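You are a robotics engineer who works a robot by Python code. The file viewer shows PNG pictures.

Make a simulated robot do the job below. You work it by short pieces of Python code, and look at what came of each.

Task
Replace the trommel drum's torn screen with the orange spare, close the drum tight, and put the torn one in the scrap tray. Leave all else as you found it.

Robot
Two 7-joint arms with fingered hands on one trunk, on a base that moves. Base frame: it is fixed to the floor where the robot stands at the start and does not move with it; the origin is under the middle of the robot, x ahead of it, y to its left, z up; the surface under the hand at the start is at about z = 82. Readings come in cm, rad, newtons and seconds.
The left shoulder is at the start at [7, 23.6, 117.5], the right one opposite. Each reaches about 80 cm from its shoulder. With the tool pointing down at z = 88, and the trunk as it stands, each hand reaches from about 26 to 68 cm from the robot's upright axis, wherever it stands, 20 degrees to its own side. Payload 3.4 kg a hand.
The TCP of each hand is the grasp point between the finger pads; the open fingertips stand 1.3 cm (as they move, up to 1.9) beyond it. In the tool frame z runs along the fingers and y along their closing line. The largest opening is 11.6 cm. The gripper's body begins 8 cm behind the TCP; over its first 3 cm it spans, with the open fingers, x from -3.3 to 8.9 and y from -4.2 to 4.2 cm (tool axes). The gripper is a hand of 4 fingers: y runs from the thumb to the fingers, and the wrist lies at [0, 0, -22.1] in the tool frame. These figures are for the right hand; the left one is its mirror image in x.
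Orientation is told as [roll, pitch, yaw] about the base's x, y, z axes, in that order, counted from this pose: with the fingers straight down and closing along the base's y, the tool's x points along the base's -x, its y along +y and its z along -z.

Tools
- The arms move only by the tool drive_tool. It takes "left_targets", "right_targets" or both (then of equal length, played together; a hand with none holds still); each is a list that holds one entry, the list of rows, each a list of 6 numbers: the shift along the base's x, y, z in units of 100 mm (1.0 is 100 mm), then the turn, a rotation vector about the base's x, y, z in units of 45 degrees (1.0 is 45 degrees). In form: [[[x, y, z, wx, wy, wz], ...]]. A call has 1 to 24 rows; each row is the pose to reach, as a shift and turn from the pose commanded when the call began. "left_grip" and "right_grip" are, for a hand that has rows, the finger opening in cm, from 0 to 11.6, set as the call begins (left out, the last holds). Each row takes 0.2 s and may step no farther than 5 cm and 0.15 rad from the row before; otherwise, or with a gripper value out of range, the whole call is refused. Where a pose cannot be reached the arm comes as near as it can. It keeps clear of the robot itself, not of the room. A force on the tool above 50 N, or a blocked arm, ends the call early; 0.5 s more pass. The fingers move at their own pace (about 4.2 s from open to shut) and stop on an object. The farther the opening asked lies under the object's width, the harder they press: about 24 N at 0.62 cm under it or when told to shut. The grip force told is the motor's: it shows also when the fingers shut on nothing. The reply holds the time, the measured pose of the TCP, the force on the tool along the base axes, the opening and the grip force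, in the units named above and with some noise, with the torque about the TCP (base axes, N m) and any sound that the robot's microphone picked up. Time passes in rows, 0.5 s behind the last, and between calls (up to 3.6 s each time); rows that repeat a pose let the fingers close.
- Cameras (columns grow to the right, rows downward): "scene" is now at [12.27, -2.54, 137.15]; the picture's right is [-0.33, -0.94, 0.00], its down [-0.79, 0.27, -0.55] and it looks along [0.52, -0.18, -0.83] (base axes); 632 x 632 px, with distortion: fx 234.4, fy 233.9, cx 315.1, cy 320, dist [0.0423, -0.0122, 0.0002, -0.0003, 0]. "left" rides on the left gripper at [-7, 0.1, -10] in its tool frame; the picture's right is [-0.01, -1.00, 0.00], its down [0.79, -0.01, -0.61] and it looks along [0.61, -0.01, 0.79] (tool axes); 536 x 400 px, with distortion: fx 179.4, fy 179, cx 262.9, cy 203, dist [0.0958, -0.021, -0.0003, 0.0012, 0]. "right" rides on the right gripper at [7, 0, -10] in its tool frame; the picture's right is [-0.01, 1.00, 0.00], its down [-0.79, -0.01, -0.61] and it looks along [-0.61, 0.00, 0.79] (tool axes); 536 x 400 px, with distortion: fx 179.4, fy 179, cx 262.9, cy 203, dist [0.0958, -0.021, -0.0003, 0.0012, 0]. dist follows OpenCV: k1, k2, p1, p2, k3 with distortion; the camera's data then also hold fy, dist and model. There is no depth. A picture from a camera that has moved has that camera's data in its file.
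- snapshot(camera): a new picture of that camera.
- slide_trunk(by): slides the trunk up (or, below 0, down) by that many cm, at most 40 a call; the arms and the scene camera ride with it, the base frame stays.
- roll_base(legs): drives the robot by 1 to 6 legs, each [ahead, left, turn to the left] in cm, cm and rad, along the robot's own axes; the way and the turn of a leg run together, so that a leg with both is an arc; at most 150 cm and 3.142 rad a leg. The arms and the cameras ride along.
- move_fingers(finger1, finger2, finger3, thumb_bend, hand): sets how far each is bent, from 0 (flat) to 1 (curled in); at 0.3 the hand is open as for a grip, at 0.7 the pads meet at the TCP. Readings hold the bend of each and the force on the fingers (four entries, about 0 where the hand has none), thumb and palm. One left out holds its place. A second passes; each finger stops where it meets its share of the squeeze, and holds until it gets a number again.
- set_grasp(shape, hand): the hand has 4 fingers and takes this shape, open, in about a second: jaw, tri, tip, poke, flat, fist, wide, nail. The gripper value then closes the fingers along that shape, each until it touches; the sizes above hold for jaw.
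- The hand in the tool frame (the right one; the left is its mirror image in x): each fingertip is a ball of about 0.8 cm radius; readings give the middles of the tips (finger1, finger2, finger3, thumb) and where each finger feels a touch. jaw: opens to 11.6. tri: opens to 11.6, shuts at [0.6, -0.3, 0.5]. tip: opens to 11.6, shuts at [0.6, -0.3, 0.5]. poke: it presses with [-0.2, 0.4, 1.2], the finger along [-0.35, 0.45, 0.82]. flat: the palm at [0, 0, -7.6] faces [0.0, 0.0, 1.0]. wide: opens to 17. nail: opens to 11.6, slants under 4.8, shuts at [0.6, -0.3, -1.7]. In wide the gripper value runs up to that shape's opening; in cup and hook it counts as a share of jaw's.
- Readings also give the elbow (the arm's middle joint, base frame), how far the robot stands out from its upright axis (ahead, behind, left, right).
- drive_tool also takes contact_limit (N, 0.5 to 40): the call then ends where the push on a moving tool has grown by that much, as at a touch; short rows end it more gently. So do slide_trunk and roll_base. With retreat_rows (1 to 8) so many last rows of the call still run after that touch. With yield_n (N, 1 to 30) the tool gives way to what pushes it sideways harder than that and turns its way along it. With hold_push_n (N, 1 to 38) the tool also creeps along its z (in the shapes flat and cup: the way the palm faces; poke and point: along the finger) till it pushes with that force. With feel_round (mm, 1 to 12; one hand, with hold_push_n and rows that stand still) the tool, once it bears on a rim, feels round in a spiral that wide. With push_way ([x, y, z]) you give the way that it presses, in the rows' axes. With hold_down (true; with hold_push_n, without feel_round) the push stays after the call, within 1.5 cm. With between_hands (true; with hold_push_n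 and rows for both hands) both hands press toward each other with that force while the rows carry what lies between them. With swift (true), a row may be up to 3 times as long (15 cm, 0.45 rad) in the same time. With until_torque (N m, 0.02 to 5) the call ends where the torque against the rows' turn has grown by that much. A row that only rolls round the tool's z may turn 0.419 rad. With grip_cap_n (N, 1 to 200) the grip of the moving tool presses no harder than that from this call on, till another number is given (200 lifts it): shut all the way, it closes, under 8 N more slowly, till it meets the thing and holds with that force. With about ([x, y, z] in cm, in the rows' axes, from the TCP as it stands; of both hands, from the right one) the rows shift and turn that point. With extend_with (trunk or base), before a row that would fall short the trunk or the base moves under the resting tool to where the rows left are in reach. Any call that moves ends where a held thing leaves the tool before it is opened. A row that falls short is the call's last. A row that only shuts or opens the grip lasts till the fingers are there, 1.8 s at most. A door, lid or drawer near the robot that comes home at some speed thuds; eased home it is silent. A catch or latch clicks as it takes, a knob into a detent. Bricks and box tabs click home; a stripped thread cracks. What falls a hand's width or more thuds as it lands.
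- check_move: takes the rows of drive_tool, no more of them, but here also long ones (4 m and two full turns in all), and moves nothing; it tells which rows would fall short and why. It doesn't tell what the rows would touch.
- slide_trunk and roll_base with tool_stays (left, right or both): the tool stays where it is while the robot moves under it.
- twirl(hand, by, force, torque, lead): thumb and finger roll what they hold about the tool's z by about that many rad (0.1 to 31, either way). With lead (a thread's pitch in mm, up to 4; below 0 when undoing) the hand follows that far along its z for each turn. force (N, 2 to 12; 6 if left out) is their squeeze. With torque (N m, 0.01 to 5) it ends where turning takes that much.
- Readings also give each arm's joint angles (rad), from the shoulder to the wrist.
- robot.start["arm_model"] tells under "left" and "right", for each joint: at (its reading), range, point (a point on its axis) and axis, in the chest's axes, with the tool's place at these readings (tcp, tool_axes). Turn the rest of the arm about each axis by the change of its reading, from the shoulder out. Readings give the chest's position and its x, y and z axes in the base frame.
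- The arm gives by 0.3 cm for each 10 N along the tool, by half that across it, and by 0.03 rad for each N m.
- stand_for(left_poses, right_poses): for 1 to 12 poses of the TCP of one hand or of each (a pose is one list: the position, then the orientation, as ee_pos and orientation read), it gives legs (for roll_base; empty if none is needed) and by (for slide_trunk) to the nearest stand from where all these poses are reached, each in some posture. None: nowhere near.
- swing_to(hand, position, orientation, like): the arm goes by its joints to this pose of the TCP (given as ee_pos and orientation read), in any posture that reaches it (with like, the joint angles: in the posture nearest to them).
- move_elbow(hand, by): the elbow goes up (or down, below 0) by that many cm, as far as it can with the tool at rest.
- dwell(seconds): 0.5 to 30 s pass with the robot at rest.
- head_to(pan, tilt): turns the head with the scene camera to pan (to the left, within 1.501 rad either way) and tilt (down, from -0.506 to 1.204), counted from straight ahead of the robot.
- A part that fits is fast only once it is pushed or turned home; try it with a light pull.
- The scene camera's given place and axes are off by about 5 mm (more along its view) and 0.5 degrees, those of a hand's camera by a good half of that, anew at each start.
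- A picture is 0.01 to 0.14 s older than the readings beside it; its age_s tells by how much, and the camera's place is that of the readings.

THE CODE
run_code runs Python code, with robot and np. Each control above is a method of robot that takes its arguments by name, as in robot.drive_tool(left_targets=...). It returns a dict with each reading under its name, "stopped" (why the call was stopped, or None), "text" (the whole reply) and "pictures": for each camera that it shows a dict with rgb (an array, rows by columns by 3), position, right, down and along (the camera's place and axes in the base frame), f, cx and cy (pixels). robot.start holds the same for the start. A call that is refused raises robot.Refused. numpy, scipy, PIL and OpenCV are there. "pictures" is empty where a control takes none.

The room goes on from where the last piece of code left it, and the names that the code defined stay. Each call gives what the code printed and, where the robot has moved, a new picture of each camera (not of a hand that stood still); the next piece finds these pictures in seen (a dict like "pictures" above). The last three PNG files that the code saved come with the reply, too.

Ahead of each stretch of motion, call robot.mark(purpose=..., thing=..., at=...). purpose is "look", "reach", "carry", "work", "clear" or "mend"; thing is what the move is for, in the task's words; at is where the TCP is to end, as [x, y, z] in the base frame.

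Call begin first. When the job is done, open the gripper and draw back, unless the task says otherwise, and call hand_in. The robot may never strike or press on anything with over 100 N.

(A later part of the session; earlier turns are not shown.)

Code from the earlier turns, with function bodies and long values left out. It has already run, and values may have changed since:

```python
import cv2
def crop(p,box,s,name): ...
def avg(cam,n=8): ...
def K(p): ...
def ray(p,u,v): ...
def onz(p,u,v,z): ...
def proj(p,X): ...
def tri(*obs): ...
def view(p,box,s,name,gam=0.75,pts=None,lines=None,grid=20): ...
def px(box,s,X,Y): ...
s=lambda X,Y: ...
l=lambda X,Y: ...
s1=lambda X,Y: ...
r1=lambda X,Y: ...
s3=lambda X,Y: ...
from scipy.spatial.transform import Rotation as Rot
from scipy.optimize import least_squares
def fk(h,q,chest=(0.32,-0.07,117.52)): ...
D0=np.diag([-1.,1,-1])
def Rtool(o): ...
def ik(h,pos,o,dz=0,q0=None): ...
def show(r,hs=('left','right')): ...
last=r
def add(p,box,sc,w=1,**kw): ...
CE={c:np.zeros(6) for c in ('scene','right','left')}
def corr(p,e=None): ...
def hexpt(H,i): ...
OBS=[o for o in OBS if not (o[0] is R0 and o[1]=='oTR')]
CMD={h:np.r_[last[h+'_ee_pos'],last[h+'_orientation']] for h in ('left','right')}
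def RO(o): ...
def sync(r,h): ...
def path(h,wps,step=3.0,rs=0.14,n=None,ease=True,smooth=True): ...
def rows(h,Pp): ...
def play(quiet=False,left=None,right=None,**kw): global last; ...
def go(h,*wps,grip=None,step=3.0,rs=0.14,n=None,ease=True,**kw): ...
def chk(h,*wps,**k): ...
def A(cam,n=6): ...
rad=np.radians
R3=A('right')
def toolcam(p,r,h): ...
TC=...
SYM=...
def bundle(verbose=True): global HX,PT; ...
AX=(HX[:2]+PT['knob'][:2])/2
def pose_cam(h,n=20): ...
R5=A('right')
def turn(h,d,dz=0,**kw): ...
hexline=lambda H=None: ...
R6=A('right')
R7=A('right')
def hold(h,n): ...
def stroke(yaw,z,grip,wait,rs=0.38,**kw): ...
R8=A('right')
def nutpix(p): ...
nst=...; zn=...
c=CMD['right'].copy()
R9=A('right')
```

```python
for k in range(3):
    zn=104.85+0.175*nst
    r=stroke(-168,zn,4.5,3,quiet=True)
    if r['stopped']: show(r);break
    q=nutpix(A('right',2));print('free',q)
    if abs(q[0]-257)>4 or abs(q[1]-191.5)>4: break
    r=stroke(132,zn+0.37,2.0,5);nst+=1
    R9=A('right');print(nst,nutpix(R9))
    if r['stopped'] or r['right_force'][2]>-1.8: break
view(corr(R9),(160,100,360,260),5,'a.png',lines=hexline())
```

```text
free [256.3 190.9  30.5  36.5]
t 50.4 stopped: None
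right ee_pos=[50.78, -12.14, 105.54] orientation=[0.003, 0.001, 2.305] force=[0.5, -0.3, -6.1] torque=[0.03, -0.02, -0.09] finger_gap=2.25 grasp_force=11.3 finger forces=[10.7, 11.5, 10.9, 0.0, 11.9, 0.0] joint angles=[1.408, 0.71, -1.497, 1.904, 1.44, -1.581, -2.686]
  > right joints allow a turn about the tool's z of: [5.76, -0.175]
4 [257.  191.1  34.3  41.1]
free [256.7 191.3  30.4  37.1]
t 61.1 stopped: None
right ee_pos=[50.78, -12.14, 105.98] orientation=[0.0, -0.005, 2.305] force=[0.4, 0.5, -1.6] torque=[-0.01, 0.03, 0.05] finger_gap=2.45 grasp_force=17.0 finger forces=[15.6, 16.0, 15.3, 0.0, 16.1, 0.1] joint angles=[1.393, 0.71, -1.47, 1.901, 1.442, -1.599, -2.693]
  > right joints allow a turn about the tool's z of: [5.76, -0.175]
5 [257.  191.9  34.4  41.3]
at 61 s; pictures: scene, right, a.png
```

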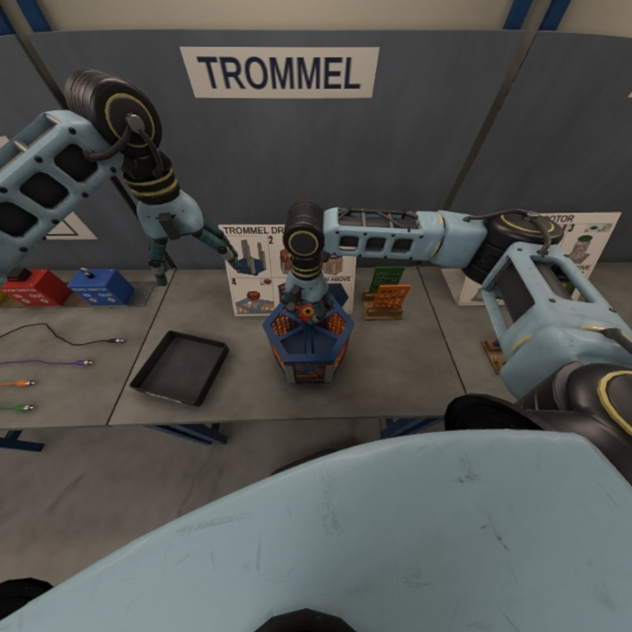

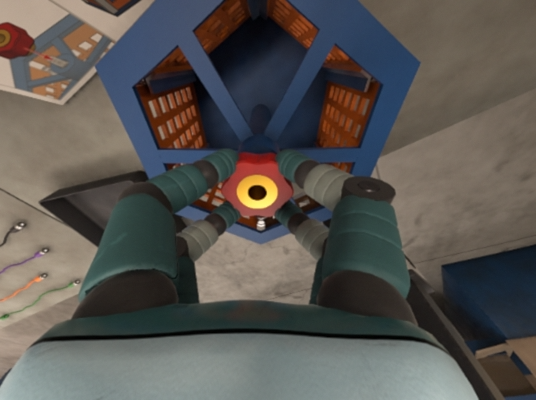

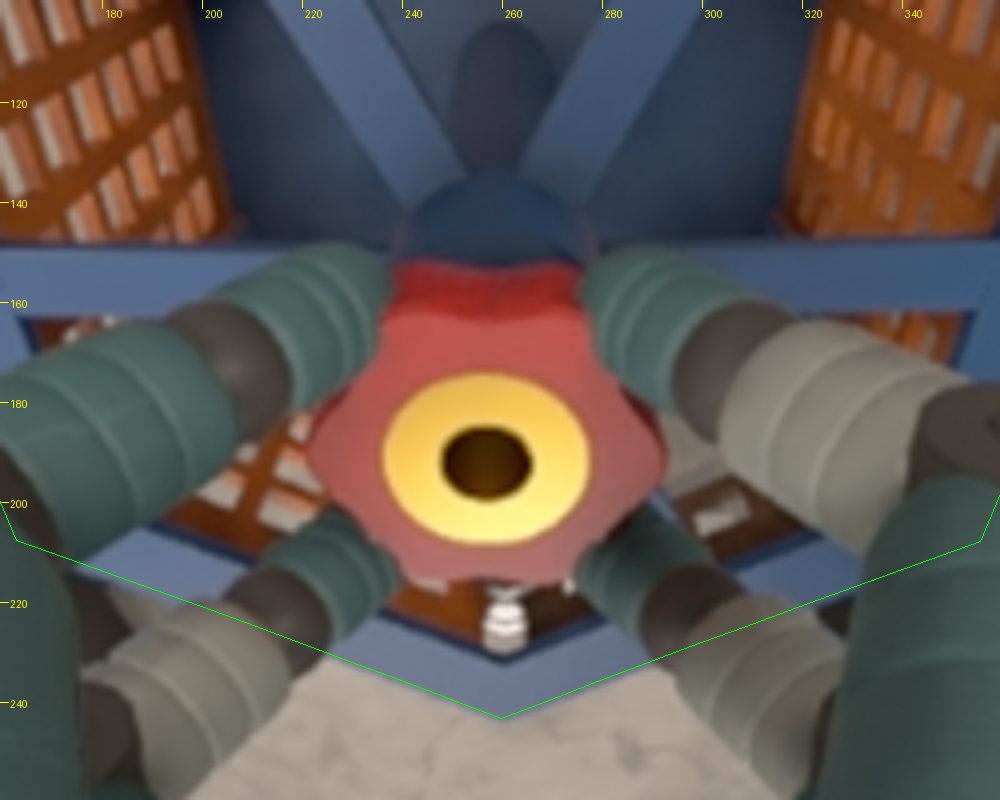

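```python
NUT=np.array([33.9,-23.5])
robot.mark(purpose='carry',thing="the drum's red nut",at=[*NUT,84])
r=go('right',[*AX,109],step=0.5,contact_limit=4)
R10=A('right');print(nutpix(R10));view(corr(R10),(160,60,360,260),5,'a.png',pts=[[*AX,104.3],[*AX,102.8]])
chk('right',[42,-19,110,0,0,rad(105)],[*NUT,104,0,0,rad(78)],[*NUT,85.5,0,0,rad(72)])
```

```text
t 63.2 stopped: None
right ee_pos=[50.8, -12.21, 109.12] orientation=[0.003, -0.004, 2.302] force=[-0.2, -0.2, -1.1] torque=[0.02, -0.03, -0.02] finger_gap=2.45 grasp_force=17.3 finger forces=[15.6, 16.0, 15.2, 0.0, 16.1, 0.0] joint angles=[1.461, 0.712, -1.449, 1.909, 1.51, -1.644, -2.683]
  > right joints allow a turn about the tool's z of: [5.76, -0.175]
[257.1 191.9  34.3  41.3]
15 right hand would fall short: row 7, 8, 9, 10 (row 7: joint 4 at its end (1 is at the shoulder); short by 1.2 cm and 0.035 rad; another posture of the arm reaches the last pose; with extend_with the robot looks for a place from which the rows are in reach)
right fingertips at the last pose, as now bent (base frame): [[31.5, -24.7, 85.1], [32.8, -21.1, 85.1], [36.3, -22.2, 85.1], [35.1, -25.8, 85.1]]
at 63 s; pictures: scene, right, a.png
```

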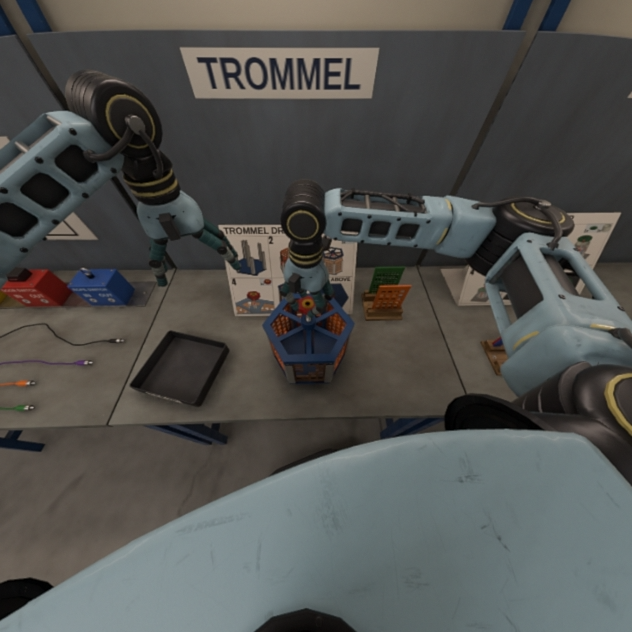

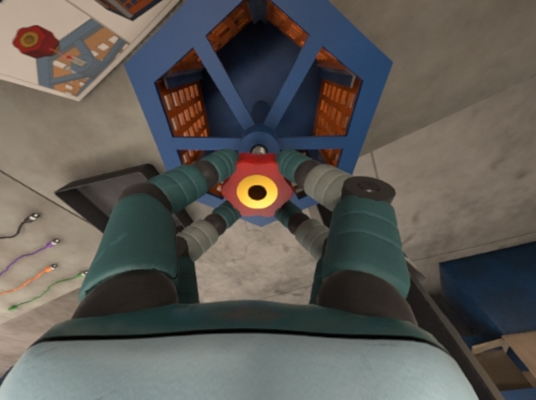

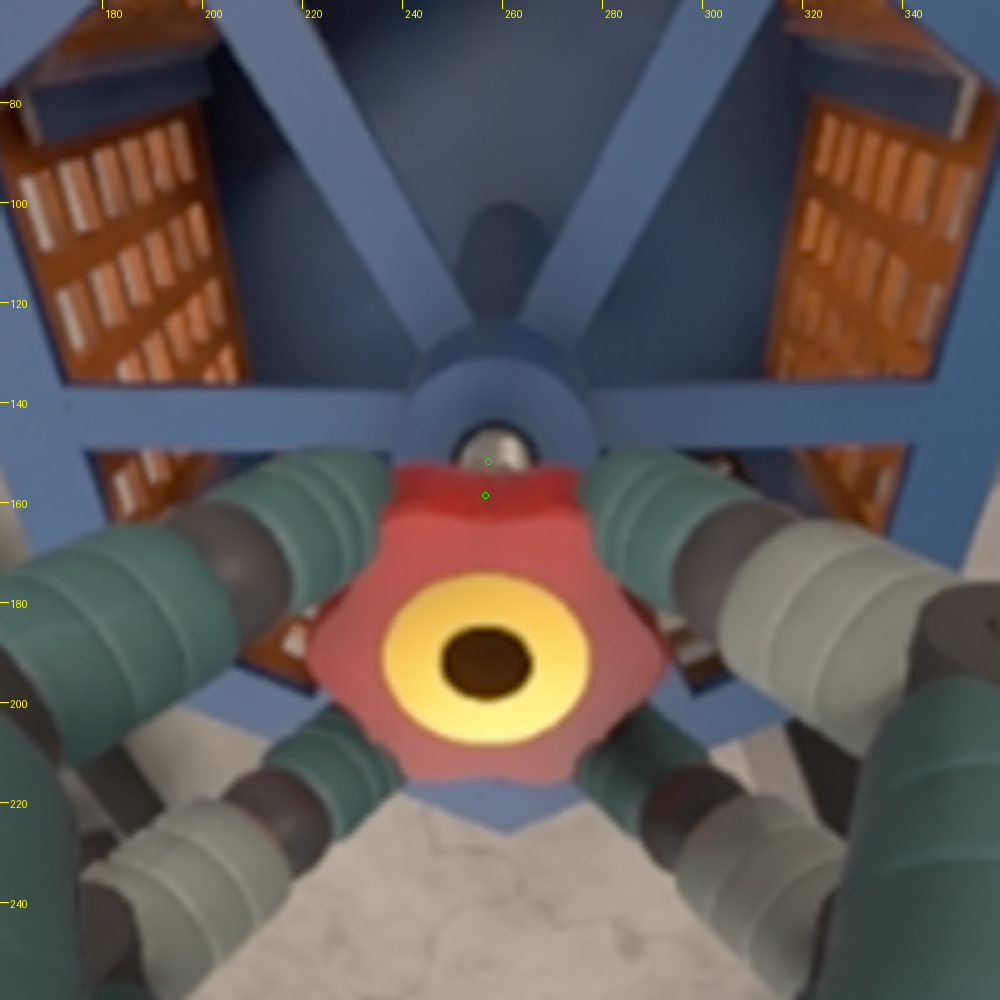

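```python
W=[[44,-22,108,0,0,rad(108)],[38,-28.5,101,0,0,rad(85)],[35.5,-26,93,0,0,rad(72)],[*NUT,87.5,0,0,rad(72)],[*NUT,85.5,0,0,rad(72)]]
Pp=path('right',W);t=robot.check_move(right_targets=[rows('right',Pp)])['text'];print(t)
if t.startswith('every'):
    r=play(right=Pp)
    R11=A('right')
    if not r['stopped']: r=go('right',[*NUT,83.3],step=0.15,contact_limit=2.5,ease=False)
```

```text
every row is in reach
right fingertips at the last pose, as now bent (base frame): [[31.5, -24.7, 85.1], [32.8, -21.1, 85.1], [36.3, -22.2, 85.1], [35.1, -25.8, 85.1]]
t 66.7 stopped: None
right ee_pos=[33.98, -23.51, 85.54] orientation=[0.008, 0.002, 1.259] force=[0.7, 0.5, -0.8] torque=[-0.03, 0.05, 0.01] finger_gap=2.45 grasp_force=17.5 finger forces=[15.9, 16.3, 16.2, 0.0, 15.8, 0.1] joint angles=[0.904, 1.183, -1.796, 2.225, 0.796, -1.119, -1.567]
  > right joints allow a turn about the tool's z of: [4.712, -1.745]
t 69.7 stopped: stopped in row 13 (right hand): the force on the tool changed by as much as was asked; the commanded pose now lies on the row's line, as far along as the tool got
right ee_pos=[33.76, -23.57, 84.19] orientation=[0.008, 0.0, 1.259] force=[0.2, 0.2, -1.3] torque=[0.02, -0.04, 0.01] finger_gap=2.45 grasp_force=18.0 finger forces=[16.2, 16.5, 17.2, 0.1, 15.6, 0.1] joint angles=[0.876, 1.159, -1.805, 2.18, 0.77, -1.087, -1.562]
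  > right joints allow a turn about the tool's z of: [5.934, -1.745]
  > stopped in row 13 (right hand): the force on the tool changed by as much as was asked; the commanded pose now lies on the row's line, as far along as the tool got
at 70 s; pictures: scene, right
```

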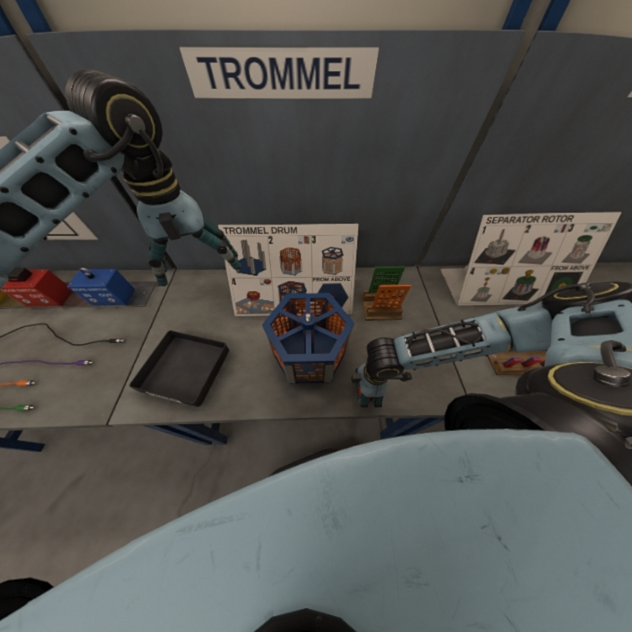

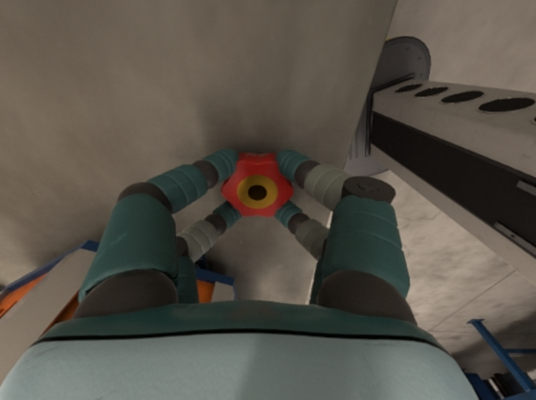

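```python
print(pose_cam('right',1))
CMD['right'][:2]=NUT;CMD['right'][3:]=[0,0,rad(72)];CMD['right'][2]=(84.19+pose_cam('right',1)[2])/2
c=CMD['right'].copy();c[2]-=0.2
r=play(right=[c,c,c]);print(pose_cam('right',1),CMD['right'])
```

```text
[ 33.806 -23.474  83.953   0.002   0.005   1.259]
t 70.7 stopped: None
right ee_pos=[33.76, -23.54, 84.16] orientation=[0.004, 0.001, 1.26] force=[-0.9, -1.1, 4.6] torque=[0.07, 0.04, 0.0] finger_gap=2.47 grasp_force=17.8 finger forces=[16.6, 17.0, 17.4, 0.1, 15.9, 0.1] joint angles=[0.876, 1.157, -1.805, 2.176, 0.77, -1.086, -1.562]
  > right joints allow a turn about the tool's z of: [5.934, -1.745]
[ 33.804 -23.442  83.925   0.001   0.005   1.259] [ 33.9   -23.5    83.871   0.      0.      1.257]
at 71 s; pictures: scene
```

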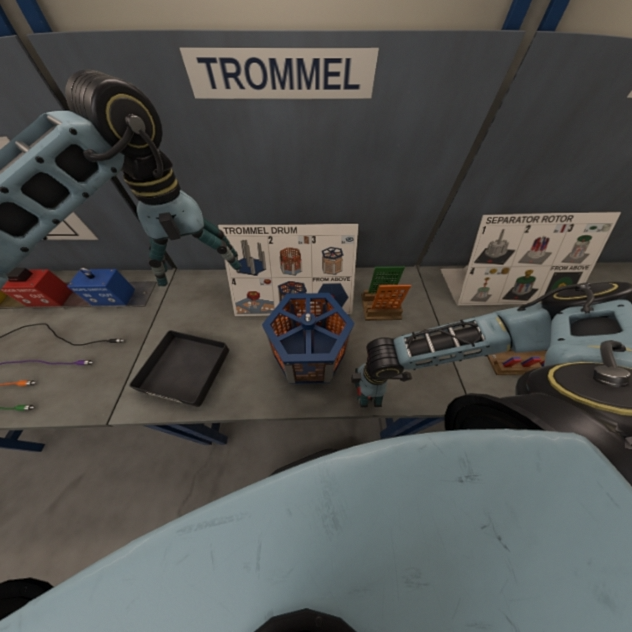

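```python
NUTZ=84.05
robot.mark(purpose='clear',thing="the drum's red nut",at=[*NUT,88])
r=play(right=np.vstack([hold('right',3)+[0,0,.15,0,0,0],path('right',[[*NUT,88]],step=1.5)]),right_grip=4.5)
R12=A('right')
robot.mark(purpose='reach',thing="the drum's lid",at=[*AX,102.3])
W=[[35.5,-26,94,0,0,rad(66)],[38,-28,102,0,0,rad(50)],[44,-21,108,0,0,rad(28)],[*AX,107,0,0,rad(12)]]
Pp=path('right',W);t=robot.check_move(right_targets=[rows('right',Pp)])['text'];print(t)
if t.startswith('every'):
    r=play(right=Pp)
    R13=A('right');print(pose_cam('right',1))
    view(corr(R13),(160,80,360,260),5,'a.png',pts=[[*AX,104.3],[*AX,102.8]],lines=hexline())
view(corr(R12),(160,80,360,260),5,'b.png',pts=[[*NUT,NUTZ+.25]])
```

```text
t 72.5 stopped: None
right ee_pos=[33.9, -23.53, 87.96] orientation=[0.004, 0.001, 1.26] force=[0.7, 0.2, 0.2] torque=[0.0, 0.0, 0.0] finger_gap=4.48 grasp_force=0.0 finger forces=[0.0, 0.1, 0.0, 0.0, 0.0, 0.0] joint angles=[0.93, 1.237, -1.763, 2.3, 0.836, -1.164, -1.583]
  > right joints allow a turn about the tool's z of: [4.712, -1.396]
every row is in reach
right fingertips at the last pose, as now bent (base frame): [[48.4, -9.6, 106.6], [52.1, -8.8, 106.6], [53.4, -14.9, 106.5], [49.6, -15.6, 106.5]]
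t 75.9 stopped: None
right ee_pos=[50.88, -12.44, 107.28] orientation=[-0.001, 0.002, 0.214] force=[0.2, 0.7, 0.0] torque=[-0.02, 0.04, -0.05] finger_gap=4.47 grasp_force=0.0 finger forces=[0.0, 0.0, 0.0, 0.1, 0.0, 0.0] joint angles=[1.365, 0.716, -1.405, 1.909, 1.431, -1.648, -0.606]
  > right joints allow a turn about the tool's z of: [3.665, -2.269]
[ 50.96  -12.668 107.103  -0.002   0.001   0.211]
at 76 s; pictures: scene, right, a.png, b.png
```

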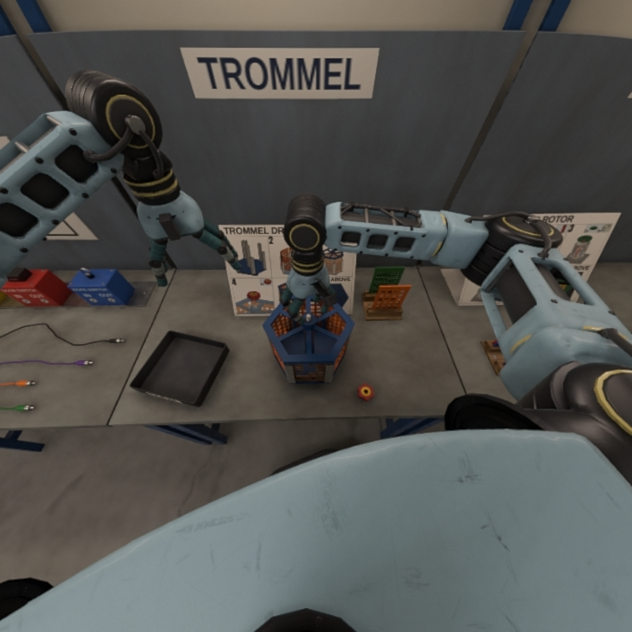

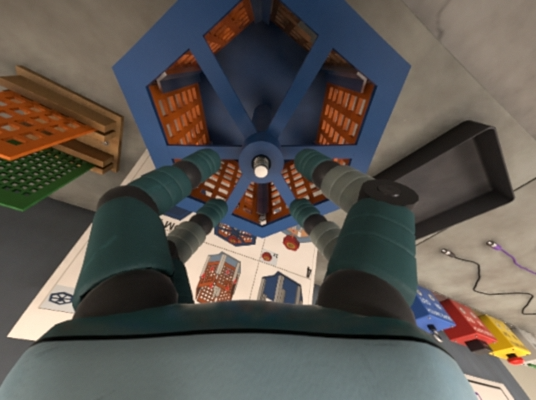

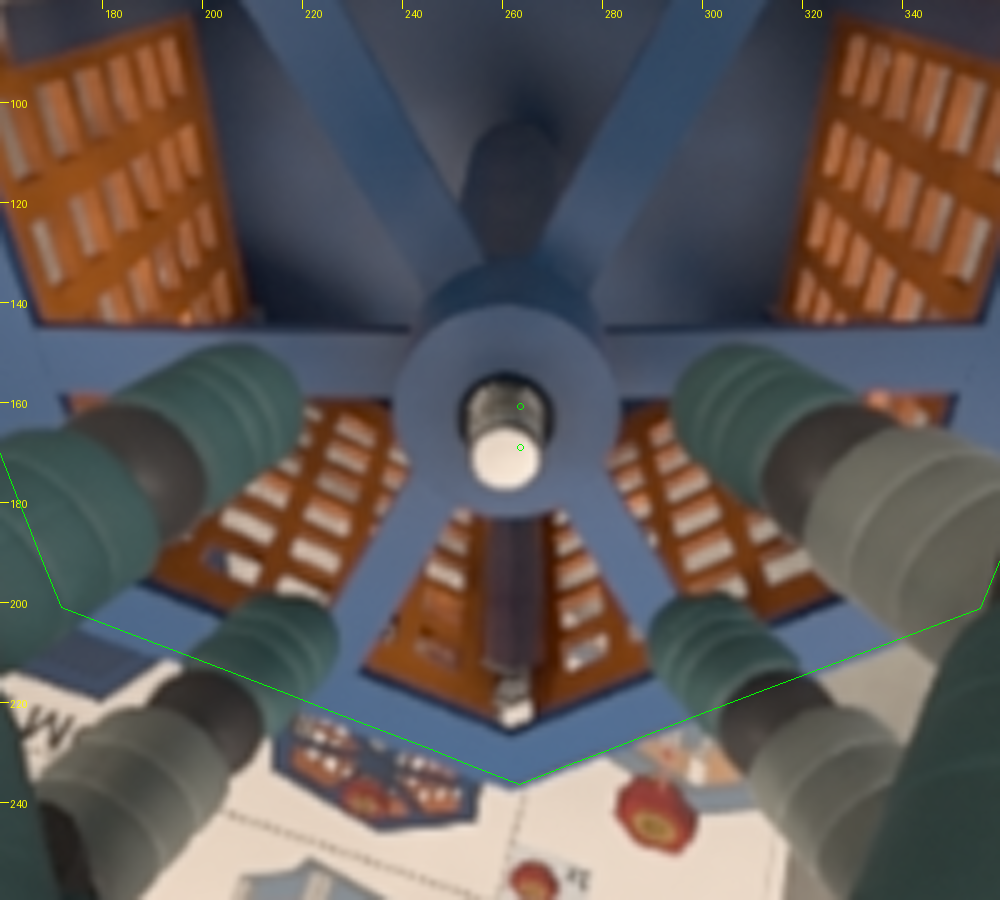

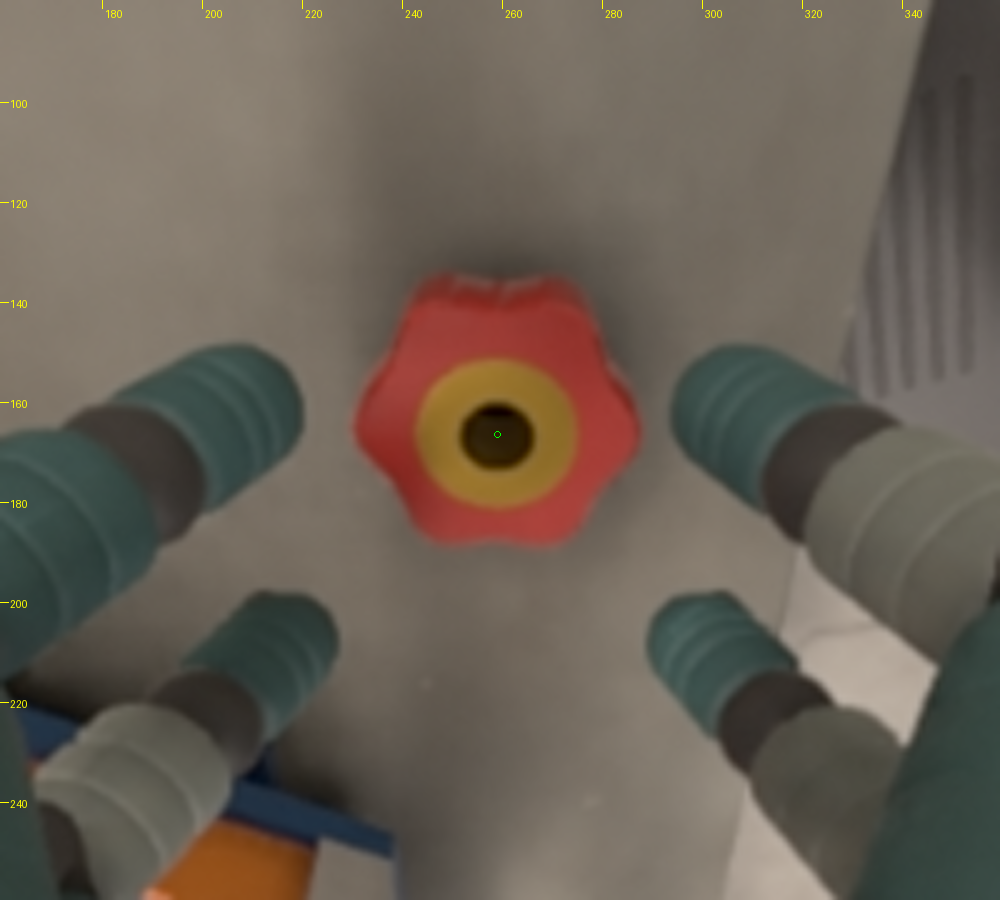

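```python
view(corr(R13),(90,20,430,260),3.5,'a.png')
view(corr(R13),(0,50,140,230),6,'b.png')
print(fk('right',last['right_joint angles'],np.zeros(3))[0]@np.array(last['chest axes'])+last['chest position'],last['chest position'],last['chest axes'])
```

```text
[ 50.699 -12.322 107.203] [7.52, 0.07, 131.47] [[1.0, 0.0018, -0.0031], [-0.0018, 1.0, 0.0005], [0.0031, -0.0005, 1.0]]
at 76 s; pictures: a.png, b.png
```

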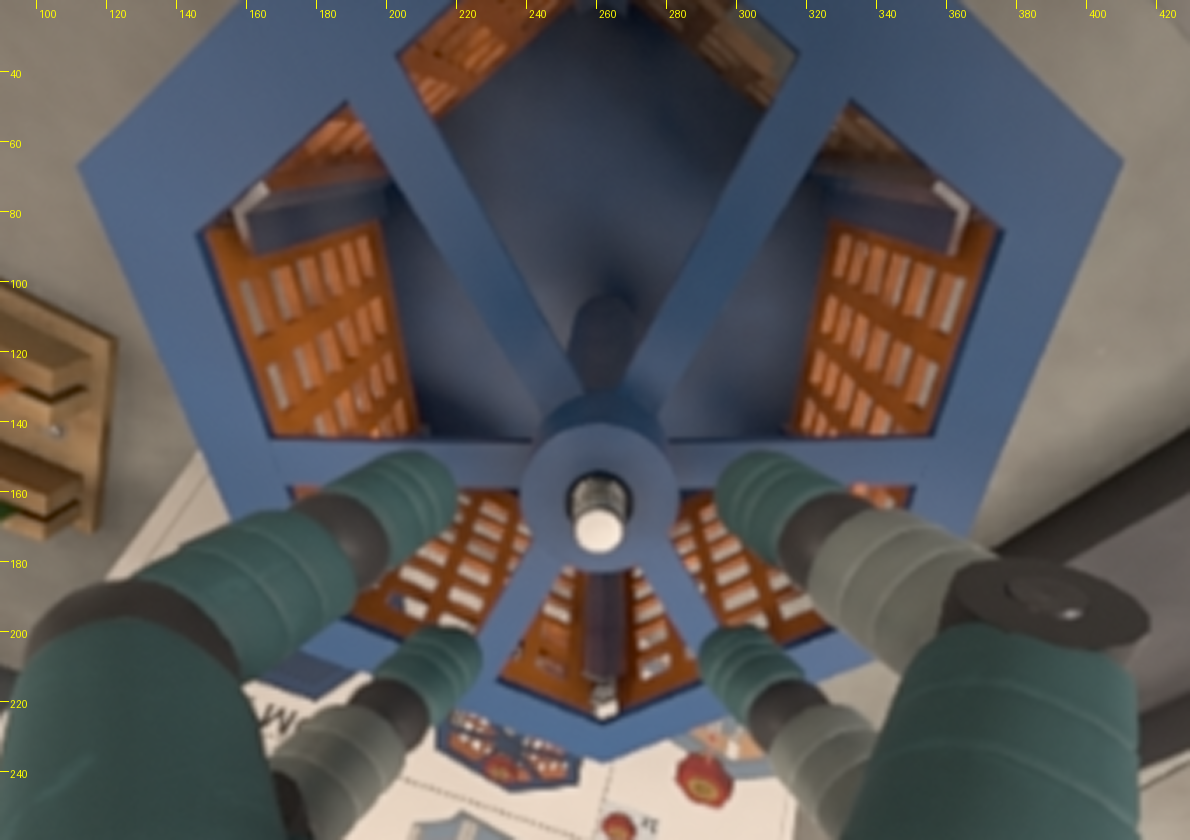

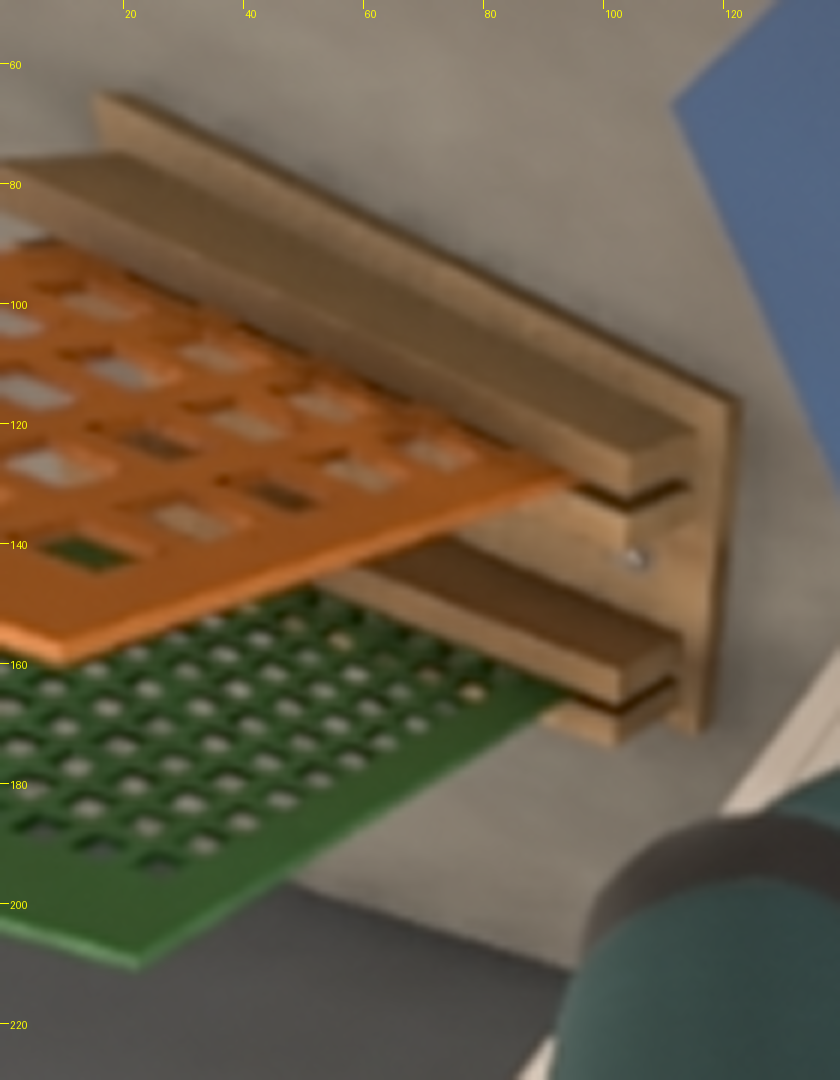

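```python
add(R13,(90,20),3.5,c4=(77,166),c2=(1125,158),c0=(604,763),stud=(600,530),hub=(600,499))
add(R13,(0,50),6,rackNL=(744,399),rackNR=(122,91),oTL=(56,657),gTL=(134,963))
add(R3,(90,40),3.3,stud=(554,110),hub=(554,110))
OBS=[o for o in OBS if not (o[0] is R3 and o[1]=='hub')]
def corr(p,e=None):
    e=CE[p['cam']]+p.get('dv',0) if e is None else e
    B=np.array([p['right'],p['down'],p['along']]).T
    q=dict(p);q['position']=p['position']+B@e[:3];B2=B@Rot.from_rotvec(e[3:]).as_matrix()
    q['right'],q['down'],q['along']=B2.T;return q
def bundle(verbose=True):
    global PT,HX
    ishex=lambda n:len(n)==2 and n[0]=='c'
    names=sorted({n for _,n,_,_ in OBS if not ishex(n) and sum(m==n for _,m,_,_ in OBS)>1})
    ob=[o for o in OBS if o[1] in names or ishex(o[1])]
    X0=[tri(*[(p,*uv) for p,m,uv,_ in ob if m==n])[0] for n in names]
    cams=['scene','right','left'];sig=np.r_[[.5,.5,.7,.008,.008,.008],[.3,.3,.4,.005,.005,.005]*2]
    pics={id(o[0]):o[0] for o in ob};ids=list(pics);nx=23+3*len(names)
    def f(x):
        E={c:x[6*i:6*i+6] for i,c in enumerate(cams)};H=x[18:23];X=dict(zip(names,x[23:nx].reshape(-1,3)));V=dict(zip(ids,x[nx:].reshape(-1,6)))
        cache={};res=[]
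        for p,n,uv,w in ob:
            if id(p) not in cache: cache[id(p)]=corr(p,E[p['cam']]+V[id(p)])
            res.append((proj(cache[id(p)],hexpt(H,int(n[1])) if ishex(n) else X[n])[0]-uv)*w/0.4)
        return np.r_[np.ravel(res),x[:18]/sig,[(proj(corr(TC[c],E[c]),q)[0,0]-u)/.4 for c,q,u in SYM],(x[nx:].reshape(-1,6)/[.1,.1,.1,.002,.002,.002]).ravel(),(X['knob'][:2]-H[:2])/.05,(X['stud'][:2]-H[:2])/.05]
    r=least_squares(f,np.r_[np.zeros(18),51.4,-11.7,99.7,12,0.21,np.ravel(X0),np.zeros(6*len(ids))],loss='soft_l1',f_scale=2,x_scale='jac')
    x=r.x;sd=np.sqrt(np.diag(np.linalg.inv(r.jac.T@r.jac)))
    for i,c in enumerate(cams): CE[c]=x[6*i:6*i+6];print(c,CE[c][:3],np.degrees(CE[c][3:]))
    for i,v in zip(ids,x[nx:].reshape(-1,6)): pics[i]['dv']=v
    HX=x[18:23];print('hex',HX[:4],np.degrees(HX[4]),sd[18:23]);PT=dict(zip(names,x[23:nx].reshape(-1,3)))
    if verbose:
        for i,n in enumerate(names): print(n,PT[n],sd[23+3*i:26+3*i])
    rr=r.fun[:2*len(ob)].reshape(-1,2)*.4;print('rms',rr.std(),[(o[0]['cam'],o[1],e) for o,e in zip(ob,rr) if np.linalg.norm(e)>1])
bundle()
def toolpose(p):
    c=corr(p);t=corr(TC[p['cam']])
    R=Rot.from_matrix(np.array([c[k] for k in ('right','down','along')]).T@np.array([t[k] for k in ('right','down','along')])).as_matrix()
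    return np.r_[c['position']-R@t['position'],Rot.from_matrix(R@D0).as_euler('xyz')]
print(toolpose(R13),CMD['right'])
tc=corr(TC['right']);print('nut in tool',[onz(tc,257.1,191.9,z) for z in (-.4,-.25,-.1)])
print('tips',proj(tc,[[1.9,3.05,.48],[-1.9,3.05,.48],[1.9,-3.05,.48],[-1.9,-3.05,.48]]),last['right_fingertips'])
```

```text
scene [ 0.456 -0.105 -0.48 ] [0.276 0.247 0.312]
right [0.434 0.315 0.27 ] [-0.171 -0.09  -0.26 ]
left [-0.014 -0.094  0.168] [ 0.014 -0.162  0.032]
hex [ 50.89  -12.288 100.575  11.996] 11.904821443410905 [0.059 0.05  0.263 0.035 0.003]
cardL [73.825  8.02  82.986] [0.858 0.228 0.923]
cardR [ 60.997 -31.869  82.727] [0.092 0.11  0.318]
cardTR [ 75.405 -36.685 108.507] [0.417 0.174 0.359]
gTL [ 65.856 -39.977  98.175] [0.144 0.133 0.285]
knob [ 50.886 -12.271 105.14 ] [0.061 0.052 0.264]
oTL [ 58.352 -37.497  98.182] [0.103 0.109 0.279]
oTR [ 55.227 -46.588  98.356] [0.286 0.316 0.583]
rackNL [ 57.06  -35.354  82.298] [0.089 0.11  0.316]
rackNR [ 53.122 -47.787  82.145] [0.124 0.168 0.33 ]
stud [ 50.864 -12.293 104.34 ] [0.064 0.053 0.278]
tFL [72.178 27.799 86.769] [1.377 0.773 1.378]
tFR [61.733 11.58  86.369] [0.168 0.179 0.418]
tNL [56.853 38.231 86.492] [0.217 0.288 0.423]
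tNRtop [45.439 22.536 85.072] [0.691 0.738 1.581]
tabFL [50.055 45.608 81.794] [0.217 0.355 0.412]
rms 0.29228346576507797 [('scene', 'c0', array([0.98 , 0.277]))]
[ 50.862 -12.52  107.077  -0.002   0.001   0.209] [ 50.829 -12.265 107.      0.      0.      0.209]
nut in tool [array([ 0.09 ,  0.015, -0.4  ]), array([-0.011,  0.009, -0.25 ]), array([-0.113,  0.002, -0.1  ])]
tips [[306.169 159.096]
 [298.718 207.13 ]
 [206.714 159.514]
 [217.042 207.468]] [[1.89, 3.08, 0.4], [-2.0, 3.05, 0.37], [-1.9, -3.08, 0.53], [1.92, -3.05, 0.52]]
at 76 s; pictures: none, as the robot has not moved
```

```python
CMD['right'][:3]=[50.86,-12.49,107.1];AX=np.array([50.87,-12.28])
go('right',[*AX,102.3],grip=3.2,step=1.2)
R14=A('right');print(onz(tc,*px((160,80),5,490,560),-2))
r=go('right',[*AX,102.3],grip=0.0,n=8,grip_cap_n=20)
print(r['right_fingertips'])
R15=A('right');view(corr(R15),(160,100,360,280),5,'a.png',pts=[[*AX,104.34],[*AX,102.8]],lines=hexline())
```

```text
t 77.5 stopped: None
right ee_pos=[50.78, -12.17, 102.1] orientation=[0.002, -0.002, 0.215] force=[-0.2, -0.2, 0.0] torque=[0.02, 0.01, -0.05] finger_gap=3.11 grasp_force=0.2 finger forces=[0.0, 0.0, 0.0, 0.0, 0.0, 0.0] joint angles=[1.281, 0.698, -1.461, 1.88, 1.333, -1.56, -0.613]
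  > right joints allow a turn about the tool's z of: [3.665, -2.269]
[ 1.201  0.107 -2.   ]
t 80.1 stopped: None
right ee_pos=[50.8, -12.21, 102.07] orientation=[0.001, -0.003, 0.213] force=[0.4, -0.7, -0.1] torque=[-0.08, 0.02, 0.03] finger_gap=1.51 grasp_force=15.9 finger forces=[13.8, 14.7, 13.5, 0.0, 15.1, 0.0] joint angles=[1.279, 0.698, -1.461, 1.88, 1.332, -1.56, -0.613]
  > right joints allow a turn about the tool's z of: [3.665, -2.269]
[[1.87, 1.43, 0.43], [-1.95, 1.36, 0.35], [-1.97, -1.48, 0.42], [1.89, -1.38, 0.39]]
at 80 s; pictures: scene, right, a.png
```

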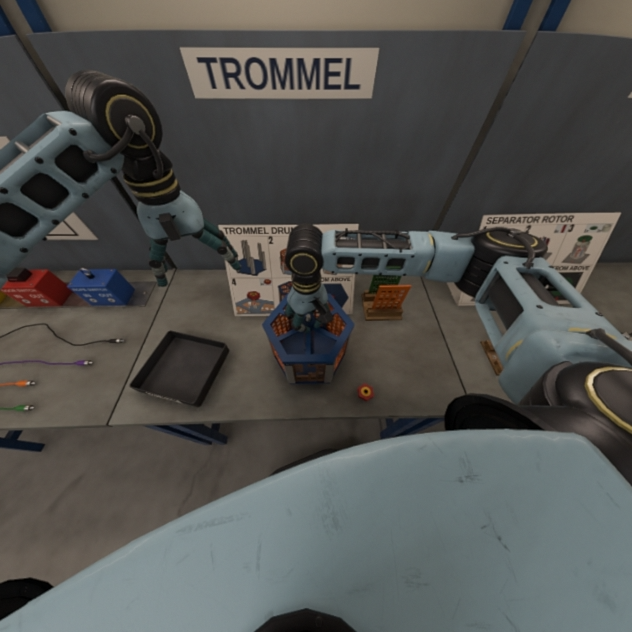

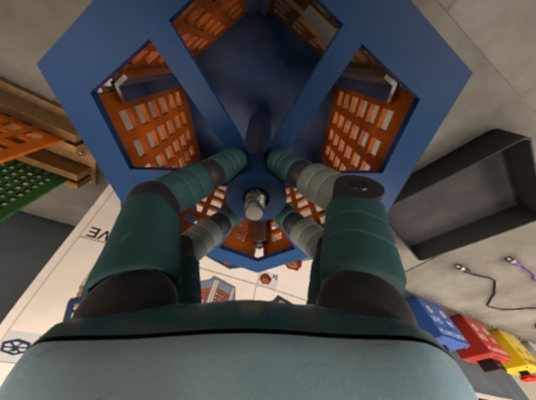

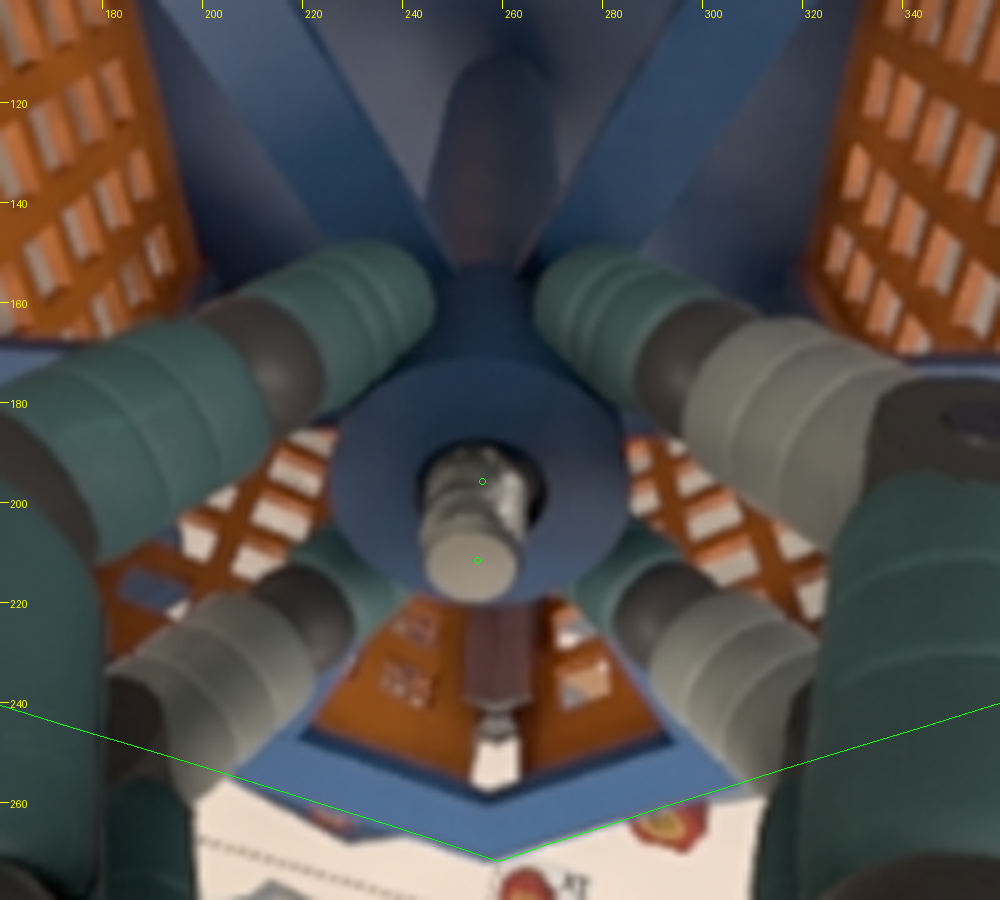

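```python
CMD['right'][1]+=0.08
LID=np.array([40.5,-39.2])
robot.mark(purpose='carry',thing="the drum's lid",at=[*LID,85])
r=go('right',[*AX,110],step=0.5,contact_limit=12,ease=False)
R16=A('right');S16=A('scene')
view(corr(R16),(20,0,500,300),2.5,'a.png')
view(corr(S16),(250,270,370,390),8,'b.png')
chk('right',[43,-33,110],[*LID,105],[*LID,87.5])
```

```text
t 83.9 stopped: None
right ee_pos=[50.85, -12.17, 109.96] orientation=[0.003, -0.002, 0.215] force=[0.5, -0.5, -3.6] torque=[-0.01, 0.03, 0.0] finger_gap=1.56 grasp_force=19.8 finger forces=[18.3, 21.3, 19.3, 0.0, 21.3, 0.0] joint angles=[1.421, 0.702, -1.374, 1.911, 1.491, -1.7, -0.59]
  > right joints allow a turn about the tool's z of: [3.665, -2.269]
18 every row is in reach
right fingertips at the last pose, as now bent (base frame): [[38.3, -38.1, 87.0], [42.1, -37.3, 87.0], [42.7, -40.1, 87.0], [38.9, -40.8, 87.0]]
at 84 s; pictures: scene, right, a.png, b.png
```

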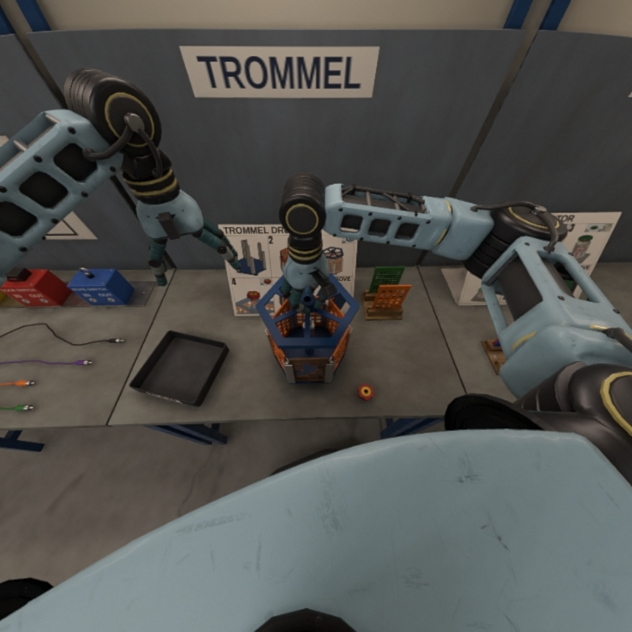

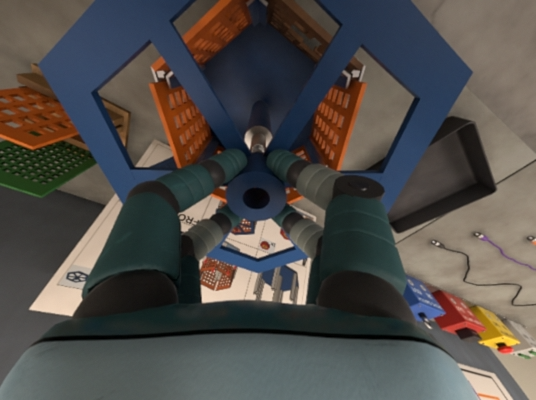

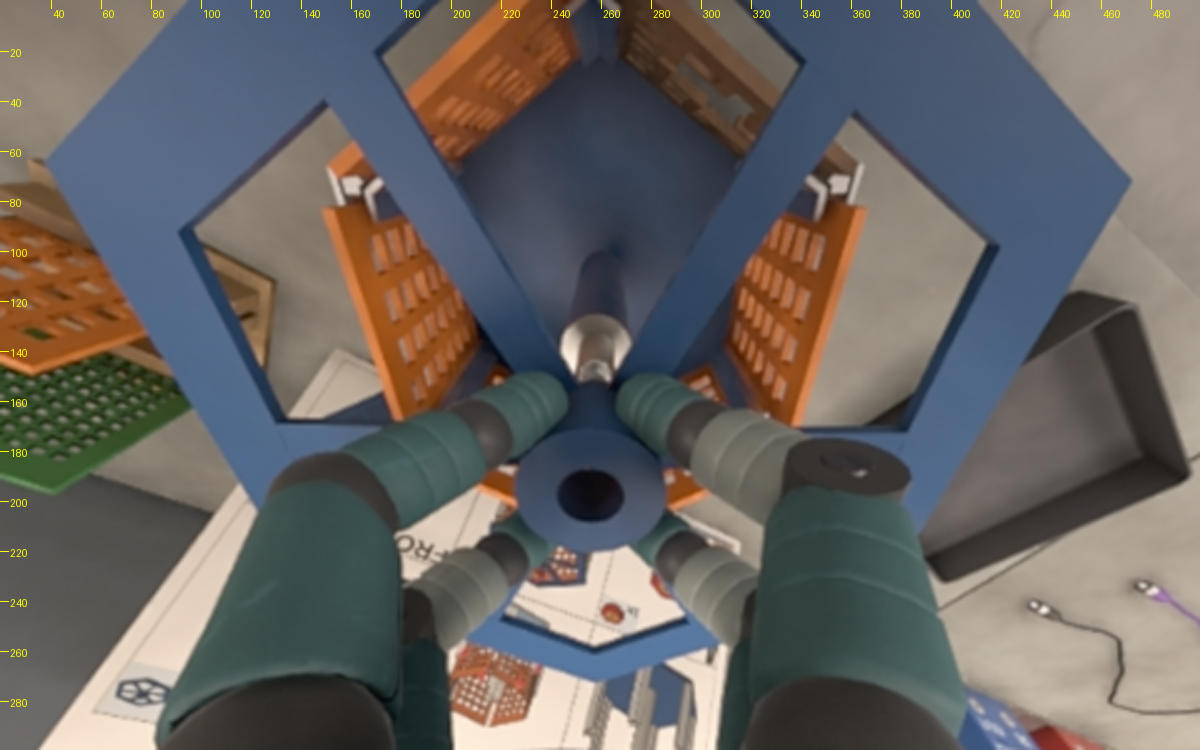

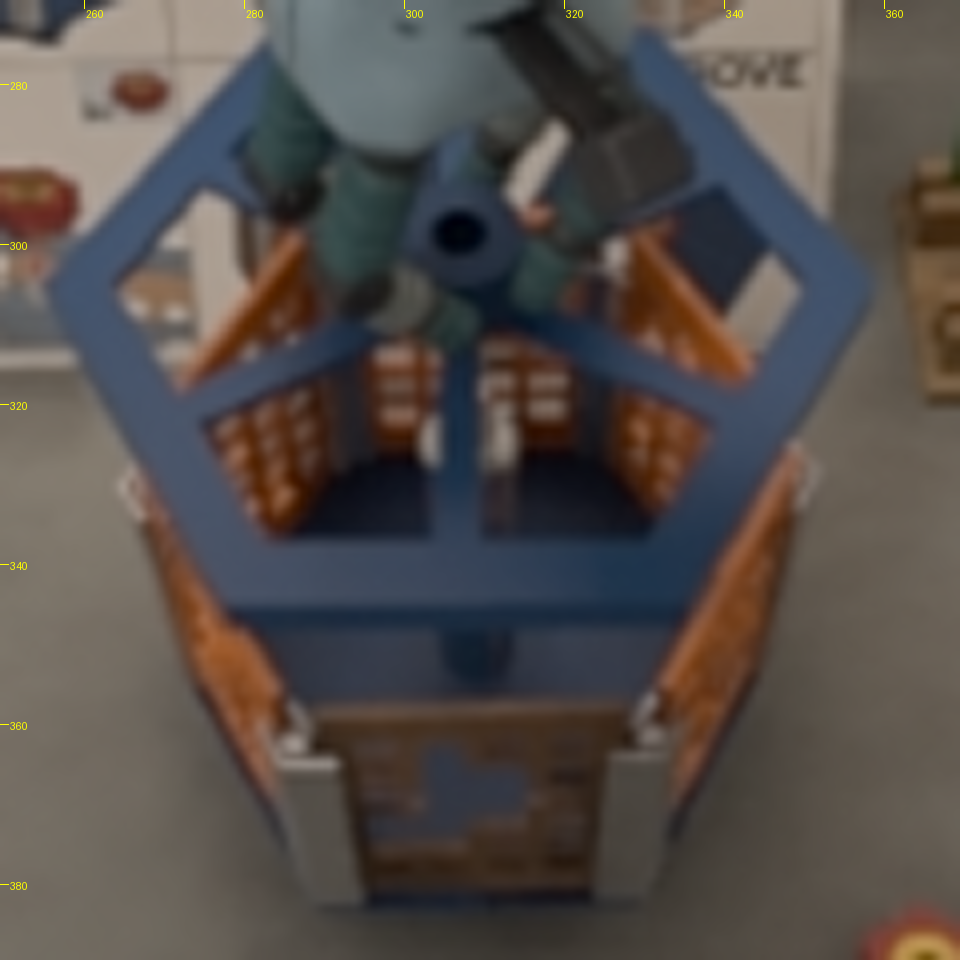

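```python
r=go('right',[44,-30.5,110],[41,-38,107.5])
R17=A('right');S17=A('scene')
r=go('right',[*LID,103],[*LID,87.3])
R18=A('right');S18=A('scene')
view(corr(S18),(250,270,470,430),5,'a.png')
view(corr(R17),(150,0,536,250),3,'b.png')
```

```text
t 87.6 stopped: None
right ee_pos=[40.73, -37.7, 107.38] orientation=[0.002, -0.001, 0.213] force=[-1.1, 0.4, -3.7] torque=[0.02, -0.02, -0.02] finger_gap=1.57 grasp_force=19.6 finger forces=[19.3, 21.6, 20.0, 0.0, 21.8, 0.1] joint angles=[1.272, 1.717, -1.351, 2.267, 1.553, -1.48, -1.229]
  > right joints allow a turn about the tool's z of: [4.189, -1.745]
t 89.8 stopped: None
right ee_pos=[40.37, -39.13, 86.97] orientation=[0.002, -0.003, 0.215] force=[0.2, 0.8, -3.8] torque=[-0.03, -0.01, -0.01] finger_gap=1.43 grasp_force=20.1 finger forces=[19.4, 20.4, 20.8, 0.0, 19.9, 0.0] joint angles=[0.916, 1.464, -1.625, 1.946, 1.196, -0.949, -1.178]
  > right joints allow a turn about the tool's z of: [4.189, -1.745]
at 90 s; pictures: scene, right, a.png, b.png
```

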